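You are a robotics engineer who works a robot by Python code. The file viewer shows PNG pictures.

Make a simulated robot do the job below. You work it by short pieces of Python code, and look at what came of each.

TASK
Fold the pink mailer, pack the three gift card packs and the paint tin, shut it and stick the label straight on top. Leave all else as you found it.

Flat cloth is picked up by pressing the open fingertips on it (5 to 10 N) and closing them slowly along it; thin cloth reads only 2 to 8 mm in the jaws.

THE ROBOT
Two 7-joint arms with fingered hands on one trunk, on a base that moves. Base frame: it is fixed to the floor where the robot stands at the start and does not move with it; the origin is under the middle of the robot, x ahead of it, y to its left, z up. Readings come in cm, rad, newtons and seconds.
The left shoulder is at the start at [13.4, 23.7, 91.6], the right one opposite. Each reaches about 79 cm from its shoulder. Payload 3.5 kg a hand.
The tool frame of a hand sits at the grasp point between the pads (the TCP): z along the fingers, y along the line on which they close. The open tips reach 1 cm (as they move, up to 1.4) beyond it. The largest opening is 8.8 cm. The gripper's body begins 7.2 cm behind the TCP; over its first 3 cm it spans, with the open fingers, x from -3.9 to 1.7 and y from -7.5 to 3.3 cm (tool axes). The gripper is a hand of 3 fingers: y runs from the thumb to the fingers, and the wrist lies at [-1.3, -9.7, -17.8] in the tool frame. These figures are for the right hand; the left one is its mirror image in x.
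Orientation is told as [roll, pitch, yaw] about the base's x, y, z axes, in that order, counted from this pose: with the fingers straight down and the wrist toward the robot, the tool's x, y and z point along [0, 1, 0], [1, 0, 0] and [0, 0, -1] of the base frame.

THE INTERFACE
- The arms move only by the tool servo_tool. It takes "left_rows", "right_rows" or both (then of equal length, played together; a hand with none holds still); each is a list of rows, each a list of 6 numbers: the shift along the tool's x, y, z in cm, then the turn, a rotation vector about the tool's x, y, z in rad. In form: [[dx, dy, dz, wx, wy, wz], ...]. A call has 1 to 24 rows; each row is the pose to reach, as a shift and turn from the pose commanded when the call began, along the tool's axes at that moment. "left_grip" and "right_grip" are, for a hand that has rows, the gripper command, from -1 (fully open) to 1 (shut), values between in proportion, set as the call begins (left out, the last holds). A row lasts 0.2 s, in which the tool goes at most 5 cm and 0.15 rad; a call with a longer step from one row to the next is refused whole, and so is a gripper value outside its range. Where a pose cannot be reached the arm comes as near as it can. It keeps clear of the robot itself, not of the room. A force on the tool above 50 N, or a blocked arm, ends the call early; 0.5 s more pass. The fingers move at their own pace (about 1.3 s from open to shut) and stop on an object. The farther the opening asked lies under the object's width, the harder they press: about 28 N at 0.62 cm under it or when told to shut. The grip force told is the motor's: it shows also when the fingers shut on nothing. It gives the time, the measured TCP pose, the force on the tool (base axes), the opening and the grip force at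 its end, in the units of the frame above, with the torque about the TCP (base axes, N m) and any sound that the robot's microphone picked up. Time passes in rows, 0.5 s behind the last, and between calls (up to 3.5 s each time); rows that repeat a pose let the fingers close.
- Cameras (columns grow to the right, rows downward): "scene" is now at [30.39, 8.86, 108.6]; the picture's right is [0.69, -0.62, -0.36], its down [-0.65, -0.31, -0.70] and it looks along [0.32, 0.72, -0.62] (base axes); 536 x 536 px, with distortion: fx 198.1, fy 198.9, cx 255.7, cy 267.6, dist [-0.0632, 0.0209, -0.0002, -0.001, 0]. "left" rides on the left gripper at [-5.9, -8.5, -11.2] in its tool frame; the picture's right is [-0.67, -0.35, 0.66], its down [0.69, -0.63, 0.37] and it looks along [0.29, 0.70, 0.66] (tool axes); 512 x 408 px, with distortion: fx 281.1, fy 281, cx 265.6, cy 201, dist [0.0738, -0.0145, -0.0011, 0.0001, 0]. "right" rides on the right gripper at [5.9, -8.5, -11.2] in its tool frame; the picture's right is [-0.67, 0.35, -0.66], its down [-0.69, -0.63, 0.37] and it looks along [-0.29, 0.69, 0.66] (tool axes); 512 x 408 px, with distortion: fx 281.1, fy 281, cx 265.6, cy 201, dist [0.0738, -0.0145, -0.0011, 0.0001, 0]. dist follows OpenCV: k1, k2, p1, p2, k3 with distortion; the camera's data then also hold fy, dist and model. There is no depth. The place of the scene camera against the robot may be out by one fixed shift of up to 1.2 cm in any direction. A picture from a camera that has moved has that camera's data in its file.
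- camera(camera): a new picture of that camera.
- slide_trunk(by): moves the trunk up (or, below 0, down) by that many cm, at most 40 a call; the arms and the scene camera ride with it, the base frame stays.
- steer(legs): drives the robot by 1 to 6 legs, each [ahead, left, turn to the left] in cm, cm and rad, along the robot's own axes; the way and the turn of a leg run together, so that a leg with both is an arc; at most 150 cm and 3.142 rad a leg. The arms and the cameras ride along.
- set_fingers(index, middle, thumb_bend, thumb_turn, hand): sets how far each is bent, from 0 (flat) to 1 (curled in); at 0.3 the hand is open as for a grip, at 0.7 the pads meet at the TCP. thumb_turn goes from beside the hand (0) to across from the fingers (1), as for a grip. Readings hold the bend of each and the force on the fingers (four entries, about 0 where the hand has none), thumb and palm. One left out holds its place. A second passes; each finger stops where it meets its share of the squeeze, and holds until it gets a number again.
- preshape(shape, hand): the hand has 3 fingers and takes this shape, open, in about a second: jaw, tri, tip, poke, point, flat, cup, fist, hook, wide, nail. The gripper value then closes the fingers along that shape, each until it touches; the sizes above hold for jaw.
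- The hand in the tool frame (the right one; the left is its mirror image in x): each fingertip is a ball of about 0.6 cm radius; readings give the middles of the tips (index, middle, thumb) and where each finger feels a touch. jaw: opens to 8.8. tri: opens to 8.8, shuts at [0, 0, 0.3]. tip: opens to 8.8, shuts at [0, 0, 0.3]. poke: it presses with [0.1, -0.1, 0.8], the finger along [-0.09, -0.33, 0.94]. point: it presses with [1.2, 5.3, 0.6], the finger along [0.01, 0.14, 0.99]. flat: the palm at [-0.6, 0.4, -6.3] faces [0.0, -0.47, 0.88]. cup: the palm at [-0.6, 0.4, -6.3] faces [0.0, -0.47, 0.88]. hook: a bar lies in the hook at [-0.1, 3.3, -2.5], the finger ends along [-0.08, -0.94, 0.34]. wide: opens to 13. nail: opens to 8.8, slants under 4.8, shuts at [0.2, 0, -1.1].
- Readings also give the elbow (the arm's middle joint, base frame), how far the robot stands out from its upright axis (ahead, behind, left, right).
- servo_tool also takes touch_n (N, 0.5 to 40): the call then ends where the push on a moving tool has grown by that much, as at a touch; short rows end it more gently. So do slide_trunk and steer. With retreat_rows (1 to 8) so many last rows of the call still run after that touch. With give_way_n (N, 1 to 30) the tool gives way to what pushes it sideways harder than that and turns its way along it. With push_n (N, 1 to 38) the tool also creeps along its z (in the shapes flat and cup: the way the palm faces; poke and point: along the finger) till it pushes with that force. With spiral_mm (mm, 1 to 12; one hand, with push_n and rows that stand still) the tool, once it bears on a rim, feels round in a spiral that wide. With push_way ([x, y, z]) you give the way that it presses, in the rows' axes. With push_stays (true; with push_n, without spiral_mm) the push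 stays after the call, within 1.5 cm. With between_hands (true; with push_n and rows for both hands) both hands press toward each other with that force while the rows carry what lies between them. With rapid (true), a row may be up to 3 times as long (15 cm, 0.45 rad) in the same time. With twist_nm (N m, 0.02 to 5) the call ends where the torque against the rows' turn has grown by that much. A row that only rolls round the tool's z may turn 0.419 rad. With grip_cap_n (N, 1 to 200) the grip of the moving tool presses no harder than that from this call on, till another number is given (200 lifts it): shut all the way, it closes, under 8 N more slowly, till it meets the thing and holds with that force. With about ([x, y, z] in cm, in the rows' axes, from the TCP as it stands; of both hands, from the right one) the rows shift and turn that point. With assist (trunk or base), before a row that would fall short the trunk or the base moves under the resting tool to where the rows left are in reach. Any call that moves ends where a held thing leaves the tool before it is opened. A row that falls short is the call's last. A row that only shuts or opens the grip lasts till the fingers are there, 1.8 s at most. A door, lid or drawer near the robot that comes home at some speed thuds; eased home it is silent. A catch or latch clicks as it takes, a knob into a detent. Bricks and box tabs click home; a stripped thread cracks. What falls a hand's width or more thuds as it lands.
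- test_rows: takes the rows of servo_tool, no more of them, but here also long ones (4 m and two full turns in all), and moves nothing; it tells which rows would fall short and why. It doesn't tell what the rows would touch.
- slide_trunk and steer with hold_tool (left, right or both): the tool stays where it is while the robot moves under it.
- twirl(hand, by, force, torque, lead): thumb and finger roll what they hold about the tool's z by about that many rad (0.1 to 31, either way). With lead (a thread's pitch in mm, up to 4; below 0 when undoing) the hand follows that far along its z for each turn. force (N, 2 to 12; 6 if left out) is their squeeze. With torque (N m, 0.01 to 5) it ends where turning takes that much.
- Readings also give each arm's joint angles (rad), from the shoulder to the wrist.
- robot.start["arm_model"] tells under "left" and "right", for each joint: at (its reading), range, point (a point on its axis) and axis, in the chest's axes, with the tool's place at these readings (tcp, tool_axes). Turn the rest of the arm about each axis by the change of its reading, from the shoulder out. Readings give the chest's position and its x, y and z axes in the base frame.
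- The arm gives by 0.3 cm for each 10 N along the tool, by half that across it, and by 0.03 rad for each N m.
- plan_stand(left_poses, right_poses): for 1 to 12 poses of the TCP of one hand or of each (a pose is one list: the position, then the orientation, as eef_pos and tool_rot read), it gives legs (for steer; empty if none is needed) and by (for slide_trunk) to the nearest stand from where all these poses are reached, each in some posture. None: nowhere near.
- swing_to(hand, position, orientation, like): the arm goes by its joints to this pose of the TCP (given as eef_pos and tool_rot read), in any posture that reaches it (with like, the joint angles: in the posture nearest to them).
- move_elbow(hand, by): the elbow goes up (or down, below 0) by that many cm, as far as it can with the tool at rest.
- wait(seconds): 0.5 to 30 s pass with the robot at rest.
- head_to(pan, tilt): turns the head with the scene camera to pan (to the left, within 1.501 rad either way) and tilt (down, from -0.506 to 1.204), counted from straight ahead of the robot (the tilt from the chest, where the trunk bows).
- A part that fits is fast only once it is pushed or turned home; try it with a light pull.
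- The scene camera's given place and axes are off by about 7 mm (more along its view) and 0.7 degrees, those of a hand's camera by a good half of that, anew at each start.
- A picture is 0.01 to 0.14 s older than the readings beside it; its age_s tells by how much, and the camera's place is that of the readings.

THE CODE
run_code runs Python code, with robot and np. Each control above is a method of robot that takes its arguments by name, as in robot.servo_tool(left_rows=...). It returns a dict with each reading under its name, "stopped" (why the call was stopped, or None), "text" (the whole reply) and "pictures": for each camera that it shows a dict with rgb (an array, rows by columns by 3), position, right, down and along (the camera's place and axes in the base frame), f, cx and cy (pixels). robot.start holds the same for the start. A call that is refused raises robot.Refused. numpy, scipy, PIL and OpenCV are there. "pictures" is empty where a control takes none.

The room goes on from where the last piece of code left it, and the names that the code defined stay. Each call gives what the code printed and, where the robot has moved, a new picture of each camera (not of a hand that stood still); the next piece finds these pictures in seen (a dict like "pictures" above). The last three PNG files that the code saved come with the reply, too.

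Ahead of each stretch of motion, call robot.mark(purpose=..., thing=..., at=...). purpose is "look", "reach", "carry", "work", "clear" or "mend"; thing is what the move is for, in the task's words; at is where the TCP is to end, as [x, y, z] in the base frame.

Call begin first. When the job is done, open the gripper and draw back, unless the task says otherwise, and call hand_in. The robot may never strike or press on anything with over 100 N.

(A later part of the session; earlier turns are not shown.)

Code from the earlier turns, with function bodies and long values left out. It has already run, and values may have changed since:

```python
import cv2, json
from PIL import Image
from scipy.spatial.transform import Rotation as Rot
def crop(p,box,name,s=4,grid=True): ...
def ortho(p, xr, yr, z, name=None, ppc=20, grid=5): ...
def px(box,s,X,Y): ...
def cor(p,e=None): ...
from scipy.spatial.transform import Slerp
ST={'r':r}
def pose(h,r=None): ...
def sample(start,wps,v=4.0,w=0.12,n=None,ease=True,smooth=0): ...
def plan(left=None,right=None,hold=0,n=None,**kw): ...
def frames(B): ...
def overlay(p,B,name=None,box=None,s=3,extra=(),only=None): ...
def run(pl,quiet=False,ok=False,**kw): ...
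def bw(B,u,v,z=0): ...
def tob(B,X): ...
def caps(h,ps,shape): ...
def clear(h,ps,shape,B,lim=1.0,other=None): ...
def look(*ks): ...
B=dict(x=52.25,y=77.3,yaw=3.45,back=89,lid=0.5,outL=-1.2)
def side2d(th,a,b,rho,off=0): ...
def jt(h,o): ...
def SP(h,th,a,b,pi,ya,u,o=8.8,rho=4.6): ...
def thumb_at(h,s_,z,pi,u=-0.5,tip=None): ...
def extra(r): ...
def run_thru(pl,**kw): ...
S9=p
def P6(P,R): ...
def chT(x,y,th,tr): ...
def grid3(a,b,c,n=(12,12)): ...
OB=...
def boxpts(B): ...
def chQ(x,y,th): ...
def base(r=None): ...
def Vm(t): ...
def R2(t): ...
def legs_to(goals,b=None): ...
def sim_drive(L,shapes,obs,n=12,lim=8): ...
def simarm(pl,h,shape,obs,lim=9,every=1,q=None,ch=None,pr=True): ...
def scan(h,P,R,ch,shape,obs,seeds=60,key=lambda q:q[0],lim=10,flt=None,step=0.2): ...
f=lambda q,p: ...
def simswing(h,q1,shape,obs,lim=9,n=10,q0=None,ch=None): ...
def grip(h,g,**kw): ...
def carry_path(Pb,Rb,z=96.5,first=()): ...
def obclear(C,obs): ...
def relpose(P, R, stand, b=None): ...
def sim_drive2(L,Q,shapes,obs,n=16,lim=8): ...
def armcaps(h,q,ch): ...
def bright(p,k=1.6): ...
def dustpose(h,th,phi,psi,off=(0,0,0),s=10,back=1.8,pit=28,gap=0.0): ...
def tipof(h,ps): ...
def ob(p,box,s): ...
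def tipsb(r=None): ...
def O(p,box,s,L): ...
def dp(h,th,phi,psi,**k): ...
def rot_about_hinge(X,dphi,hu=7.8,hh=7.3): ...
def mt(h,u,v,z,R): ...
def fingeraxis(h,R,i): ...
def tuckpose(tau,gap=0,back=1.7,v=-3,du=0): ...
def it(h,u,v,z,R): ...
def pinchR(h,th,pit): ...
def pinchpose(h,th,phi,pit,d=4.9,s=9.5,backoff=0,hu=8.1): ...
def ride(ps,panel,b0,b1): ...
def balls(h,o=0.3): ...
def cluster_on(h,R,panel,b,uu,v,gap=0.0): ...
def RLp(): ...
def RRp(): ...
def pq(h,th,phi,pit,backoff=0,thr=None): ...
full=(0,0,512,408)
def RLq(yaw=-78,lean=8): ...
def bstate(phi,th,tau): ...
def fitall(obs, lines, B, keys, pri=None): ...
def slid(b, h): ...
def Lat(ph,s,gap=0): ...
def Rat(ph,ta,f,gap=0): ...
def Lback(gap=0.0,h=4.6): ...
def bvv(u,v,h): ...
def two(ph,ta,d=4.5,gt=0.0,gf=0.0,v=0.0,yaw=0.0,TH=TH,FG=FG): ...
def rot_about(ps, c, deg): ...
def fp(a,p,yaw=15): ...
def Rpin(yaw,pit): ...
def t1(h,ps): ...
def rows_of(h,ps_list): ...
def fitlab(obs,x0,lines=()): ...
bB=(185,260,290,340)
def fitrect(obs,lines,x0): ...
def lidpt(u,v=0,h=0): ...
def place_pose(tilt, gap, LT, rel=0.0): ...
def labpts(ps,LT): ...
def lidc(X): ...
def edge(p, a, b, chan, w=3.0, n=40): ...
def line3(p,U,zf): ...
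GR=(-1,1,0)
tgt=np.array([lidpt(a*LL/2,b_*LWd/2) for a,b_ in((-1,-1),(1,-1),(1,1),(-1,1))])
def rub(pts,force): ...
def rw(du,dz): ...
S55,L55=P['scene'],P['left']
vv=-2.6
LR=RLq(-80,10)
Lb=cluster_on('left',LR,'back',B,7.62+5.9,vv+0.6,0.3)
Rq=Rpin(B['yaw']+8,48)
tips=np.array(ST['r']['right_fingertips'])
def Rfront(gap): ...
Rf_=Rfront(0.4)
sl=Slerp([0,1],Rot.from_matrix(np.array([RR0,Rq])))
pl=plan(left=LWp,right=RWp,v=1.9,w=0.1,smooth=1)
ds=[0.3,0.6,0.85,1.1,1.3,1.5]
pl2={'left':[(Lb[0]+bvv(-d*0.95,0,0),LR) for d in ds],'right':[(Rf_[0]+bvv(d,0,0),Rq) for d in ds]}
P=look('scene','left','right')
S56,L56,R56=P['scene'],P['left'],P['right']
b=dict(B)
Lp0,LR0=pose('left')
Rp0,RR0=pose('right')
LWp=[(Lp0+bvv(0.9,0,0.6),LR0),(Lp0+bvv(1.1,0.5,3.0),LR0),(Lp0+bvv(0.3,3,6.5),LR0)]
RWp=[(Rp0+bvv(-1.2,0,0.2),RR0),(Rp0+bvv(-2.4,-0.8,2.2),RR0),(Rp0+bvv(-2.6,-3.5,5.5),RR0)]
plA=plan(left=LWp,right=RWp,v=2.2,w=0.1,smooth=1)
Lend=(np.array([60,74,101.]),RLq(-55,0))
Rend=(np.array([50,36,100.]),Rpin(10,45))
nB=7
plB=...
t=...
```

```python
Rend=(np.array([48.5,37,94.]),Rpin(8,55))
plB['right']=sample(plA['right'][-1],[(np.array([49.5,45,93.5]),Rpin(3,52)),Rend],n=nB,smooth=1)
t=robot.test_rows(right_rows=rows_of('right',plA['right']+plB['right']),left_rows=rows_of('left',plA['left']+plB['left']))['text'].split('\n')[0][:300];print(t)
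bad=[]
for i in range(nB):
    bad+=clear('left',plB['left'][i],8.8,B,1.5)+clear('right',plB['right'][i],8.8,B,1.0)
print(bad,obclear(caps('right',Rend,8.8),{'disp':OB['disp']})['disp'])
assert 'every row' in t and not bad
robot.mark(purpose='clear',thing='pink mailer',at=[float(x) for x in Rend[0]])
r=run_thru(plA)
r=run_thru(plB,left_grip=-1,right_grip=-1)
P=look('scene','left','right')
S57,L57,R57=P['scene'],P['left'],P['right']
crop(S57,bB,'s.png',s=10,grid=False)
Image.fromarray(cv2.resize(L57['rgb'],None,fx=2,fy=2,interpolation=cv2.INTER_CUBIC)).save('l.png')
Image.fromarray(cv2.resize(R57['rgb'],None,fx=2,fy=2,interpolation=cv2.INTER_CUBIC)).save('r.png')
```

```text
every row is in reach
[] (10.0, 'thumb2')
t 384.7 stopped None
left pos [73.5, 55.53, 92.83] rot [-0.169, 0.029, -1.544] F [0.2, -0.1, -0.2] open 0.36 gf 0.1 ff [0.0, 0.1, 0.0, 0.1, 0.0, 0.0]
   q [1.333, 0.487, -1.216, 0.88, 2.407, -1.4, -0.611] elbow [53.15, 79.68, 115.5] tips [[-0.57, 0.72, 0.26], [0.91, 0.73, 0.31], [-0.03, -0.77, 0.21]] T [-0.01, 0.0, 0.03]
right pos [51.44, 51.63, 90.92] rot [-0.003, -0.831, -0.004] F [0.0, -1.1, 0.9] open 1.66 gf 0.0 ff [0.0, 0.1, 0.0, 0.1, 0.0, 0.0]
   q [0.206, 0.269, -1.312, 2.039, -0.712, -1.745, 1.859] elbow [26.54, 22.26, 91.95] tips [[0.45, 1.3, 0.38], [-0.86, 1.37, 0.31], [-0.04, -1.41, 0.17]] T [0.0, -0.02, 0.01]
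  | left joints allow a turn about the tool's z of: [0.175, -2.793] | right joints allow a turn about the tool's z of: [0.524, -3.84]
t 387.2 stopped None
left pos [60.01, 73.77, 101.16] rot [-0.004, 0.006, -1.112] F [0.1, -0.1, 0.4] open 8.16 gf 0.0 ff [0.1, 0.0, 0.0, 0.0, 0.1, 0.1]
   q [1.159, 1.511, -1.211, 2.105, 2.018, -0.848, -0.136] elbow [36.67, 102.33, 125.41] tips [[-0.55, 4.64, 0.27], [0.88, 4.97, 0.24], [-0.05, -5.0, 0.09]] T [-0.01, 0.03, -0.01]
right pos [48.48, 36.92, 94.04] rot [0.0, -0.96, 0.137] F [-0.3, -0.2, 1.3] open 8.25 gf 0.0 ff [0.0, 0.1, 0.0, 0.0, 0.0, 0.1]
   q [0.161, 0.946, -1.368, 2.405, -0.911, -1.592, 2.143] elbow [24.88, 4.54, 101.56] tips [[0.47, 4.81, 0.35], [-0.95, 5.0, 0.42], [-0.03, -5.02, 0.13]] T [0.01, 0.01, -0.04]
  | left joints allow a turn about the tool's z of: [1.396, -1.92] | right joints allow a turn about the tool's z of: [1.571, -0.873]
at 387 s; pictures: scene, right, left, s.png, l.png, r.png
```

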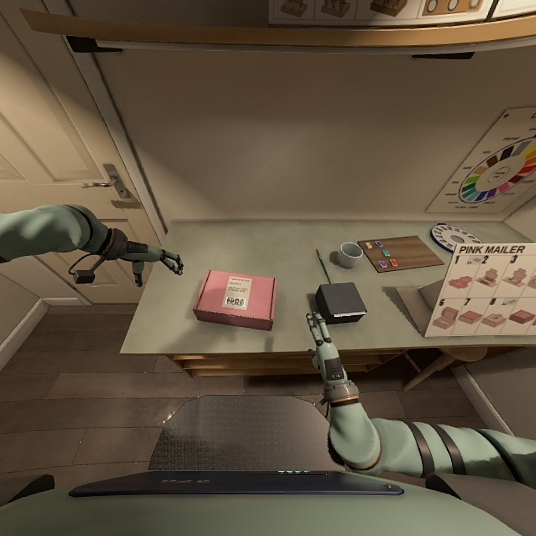

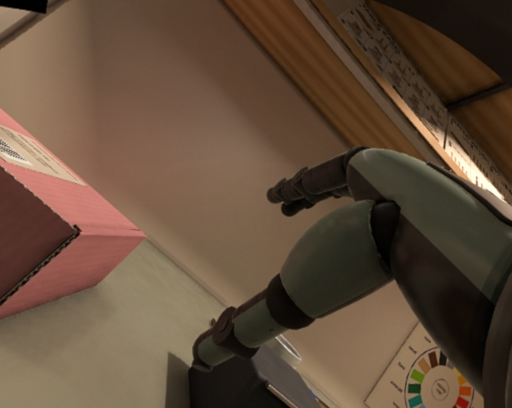

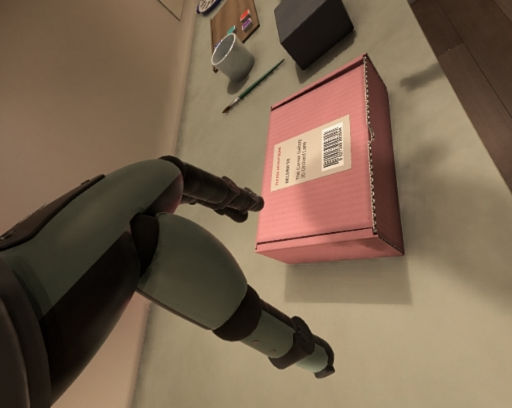

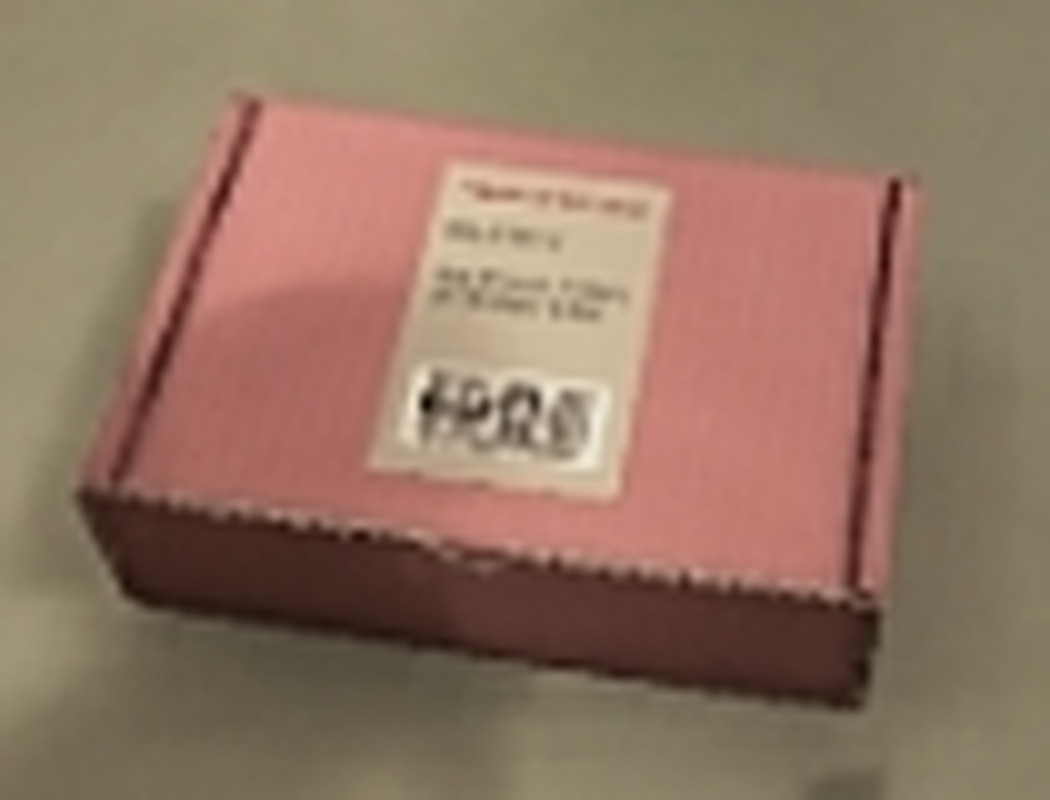

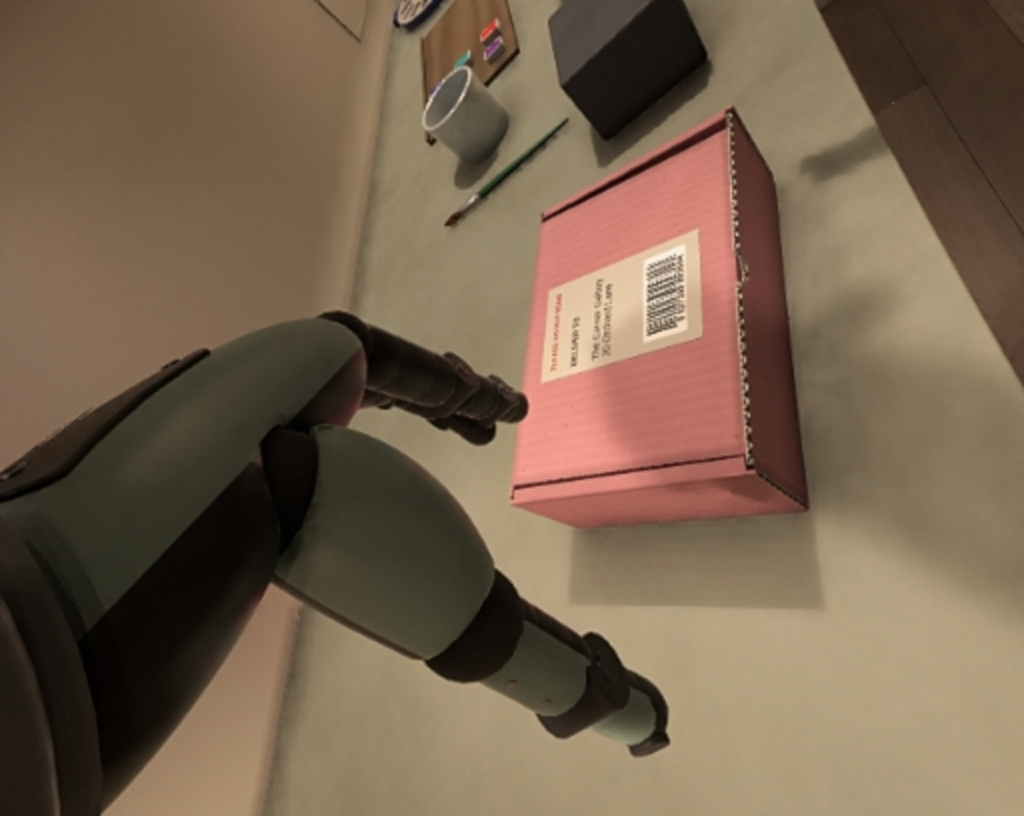

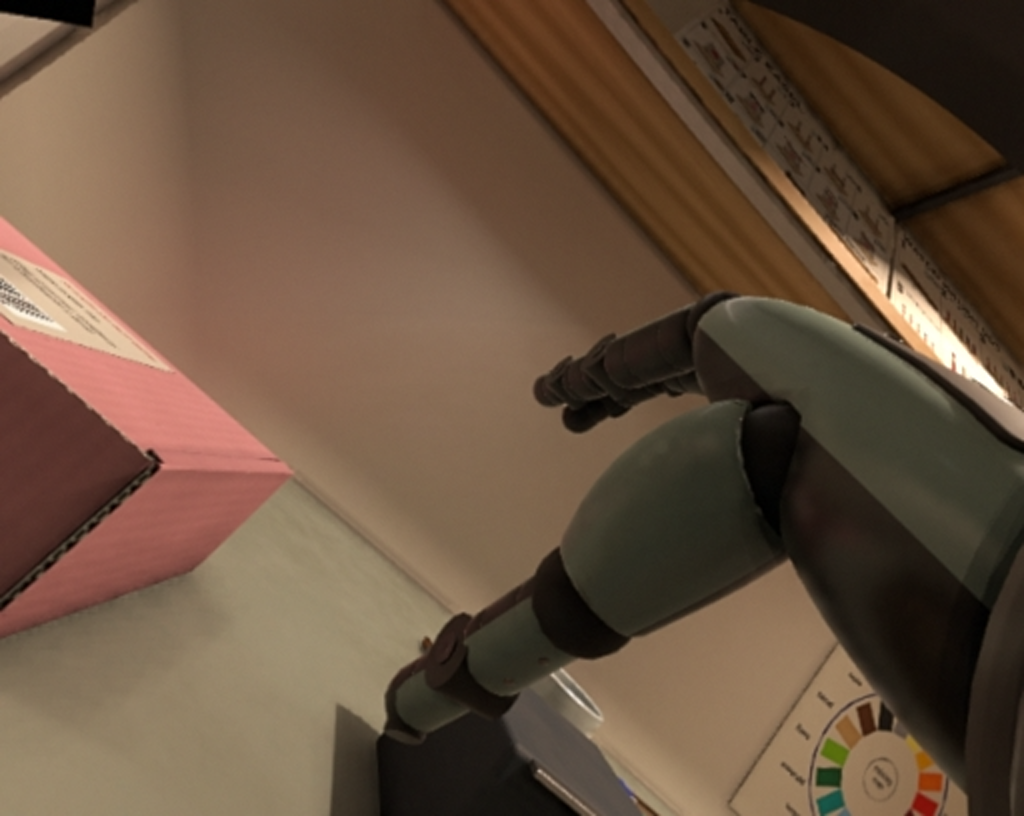

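```python
LYAW=-8.6
print('label front edge',line3(L57,edge(L57,px(full,2,698,229),px(full,2,702,337),GR,w=1.5),87.2))
print('label far edge',line3(L57,edge(L57,px(full,2,548,291),px(full,2,541,383),GR,w=1.5),87.3))
print('label left edge',line3(L57,edge(L57,px(full,2,541,383),px(full,2,702,337),GR,w=2),87.25))
print('hinge',line3(L57,edge(L57,px(full,2,542,222),px(full,2,526,380),GR,w=2),87.3))
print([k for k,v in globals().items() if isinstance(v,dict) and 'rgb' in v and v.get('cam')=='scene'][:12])
ortho(cor(S57),(45,105),(-25,75),80.1,'a.png',8,True)
ortho(cor(S9),(45,105),(-25,75),80.1,'b.png',8,True)
```

```text
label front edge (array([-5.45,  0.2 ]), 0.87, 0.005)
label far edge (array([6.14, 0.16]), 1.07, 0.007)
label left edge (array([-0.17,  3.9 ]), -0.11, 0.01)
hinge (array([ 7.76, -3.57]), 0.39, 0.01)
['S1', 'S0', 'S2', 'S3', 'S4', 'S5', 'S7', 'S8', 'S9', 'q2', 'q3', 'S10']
at 387 s; pictures: a.png, b.png
```

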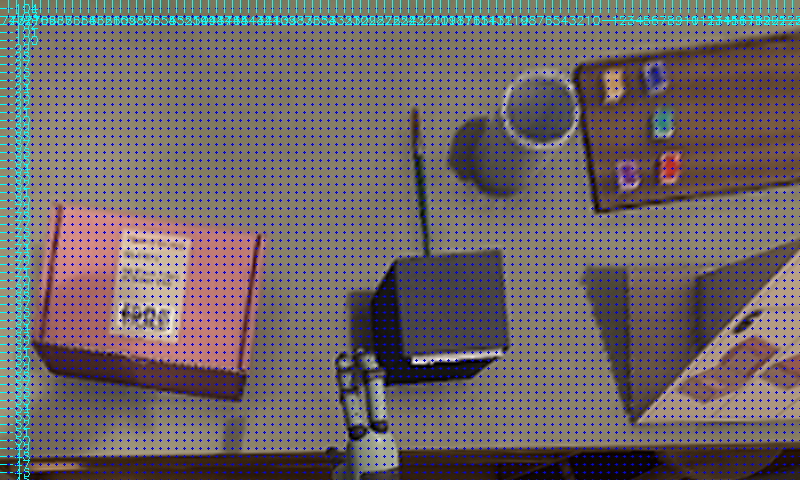

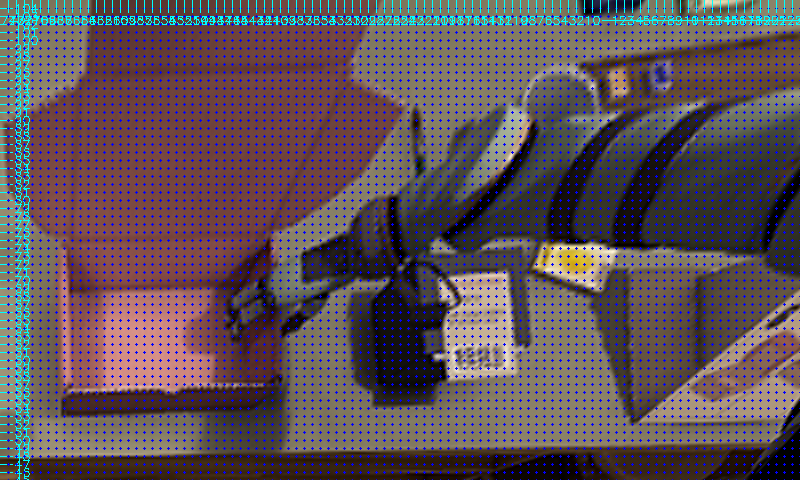

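Request:
hand_in()

```text
Handed in.
```

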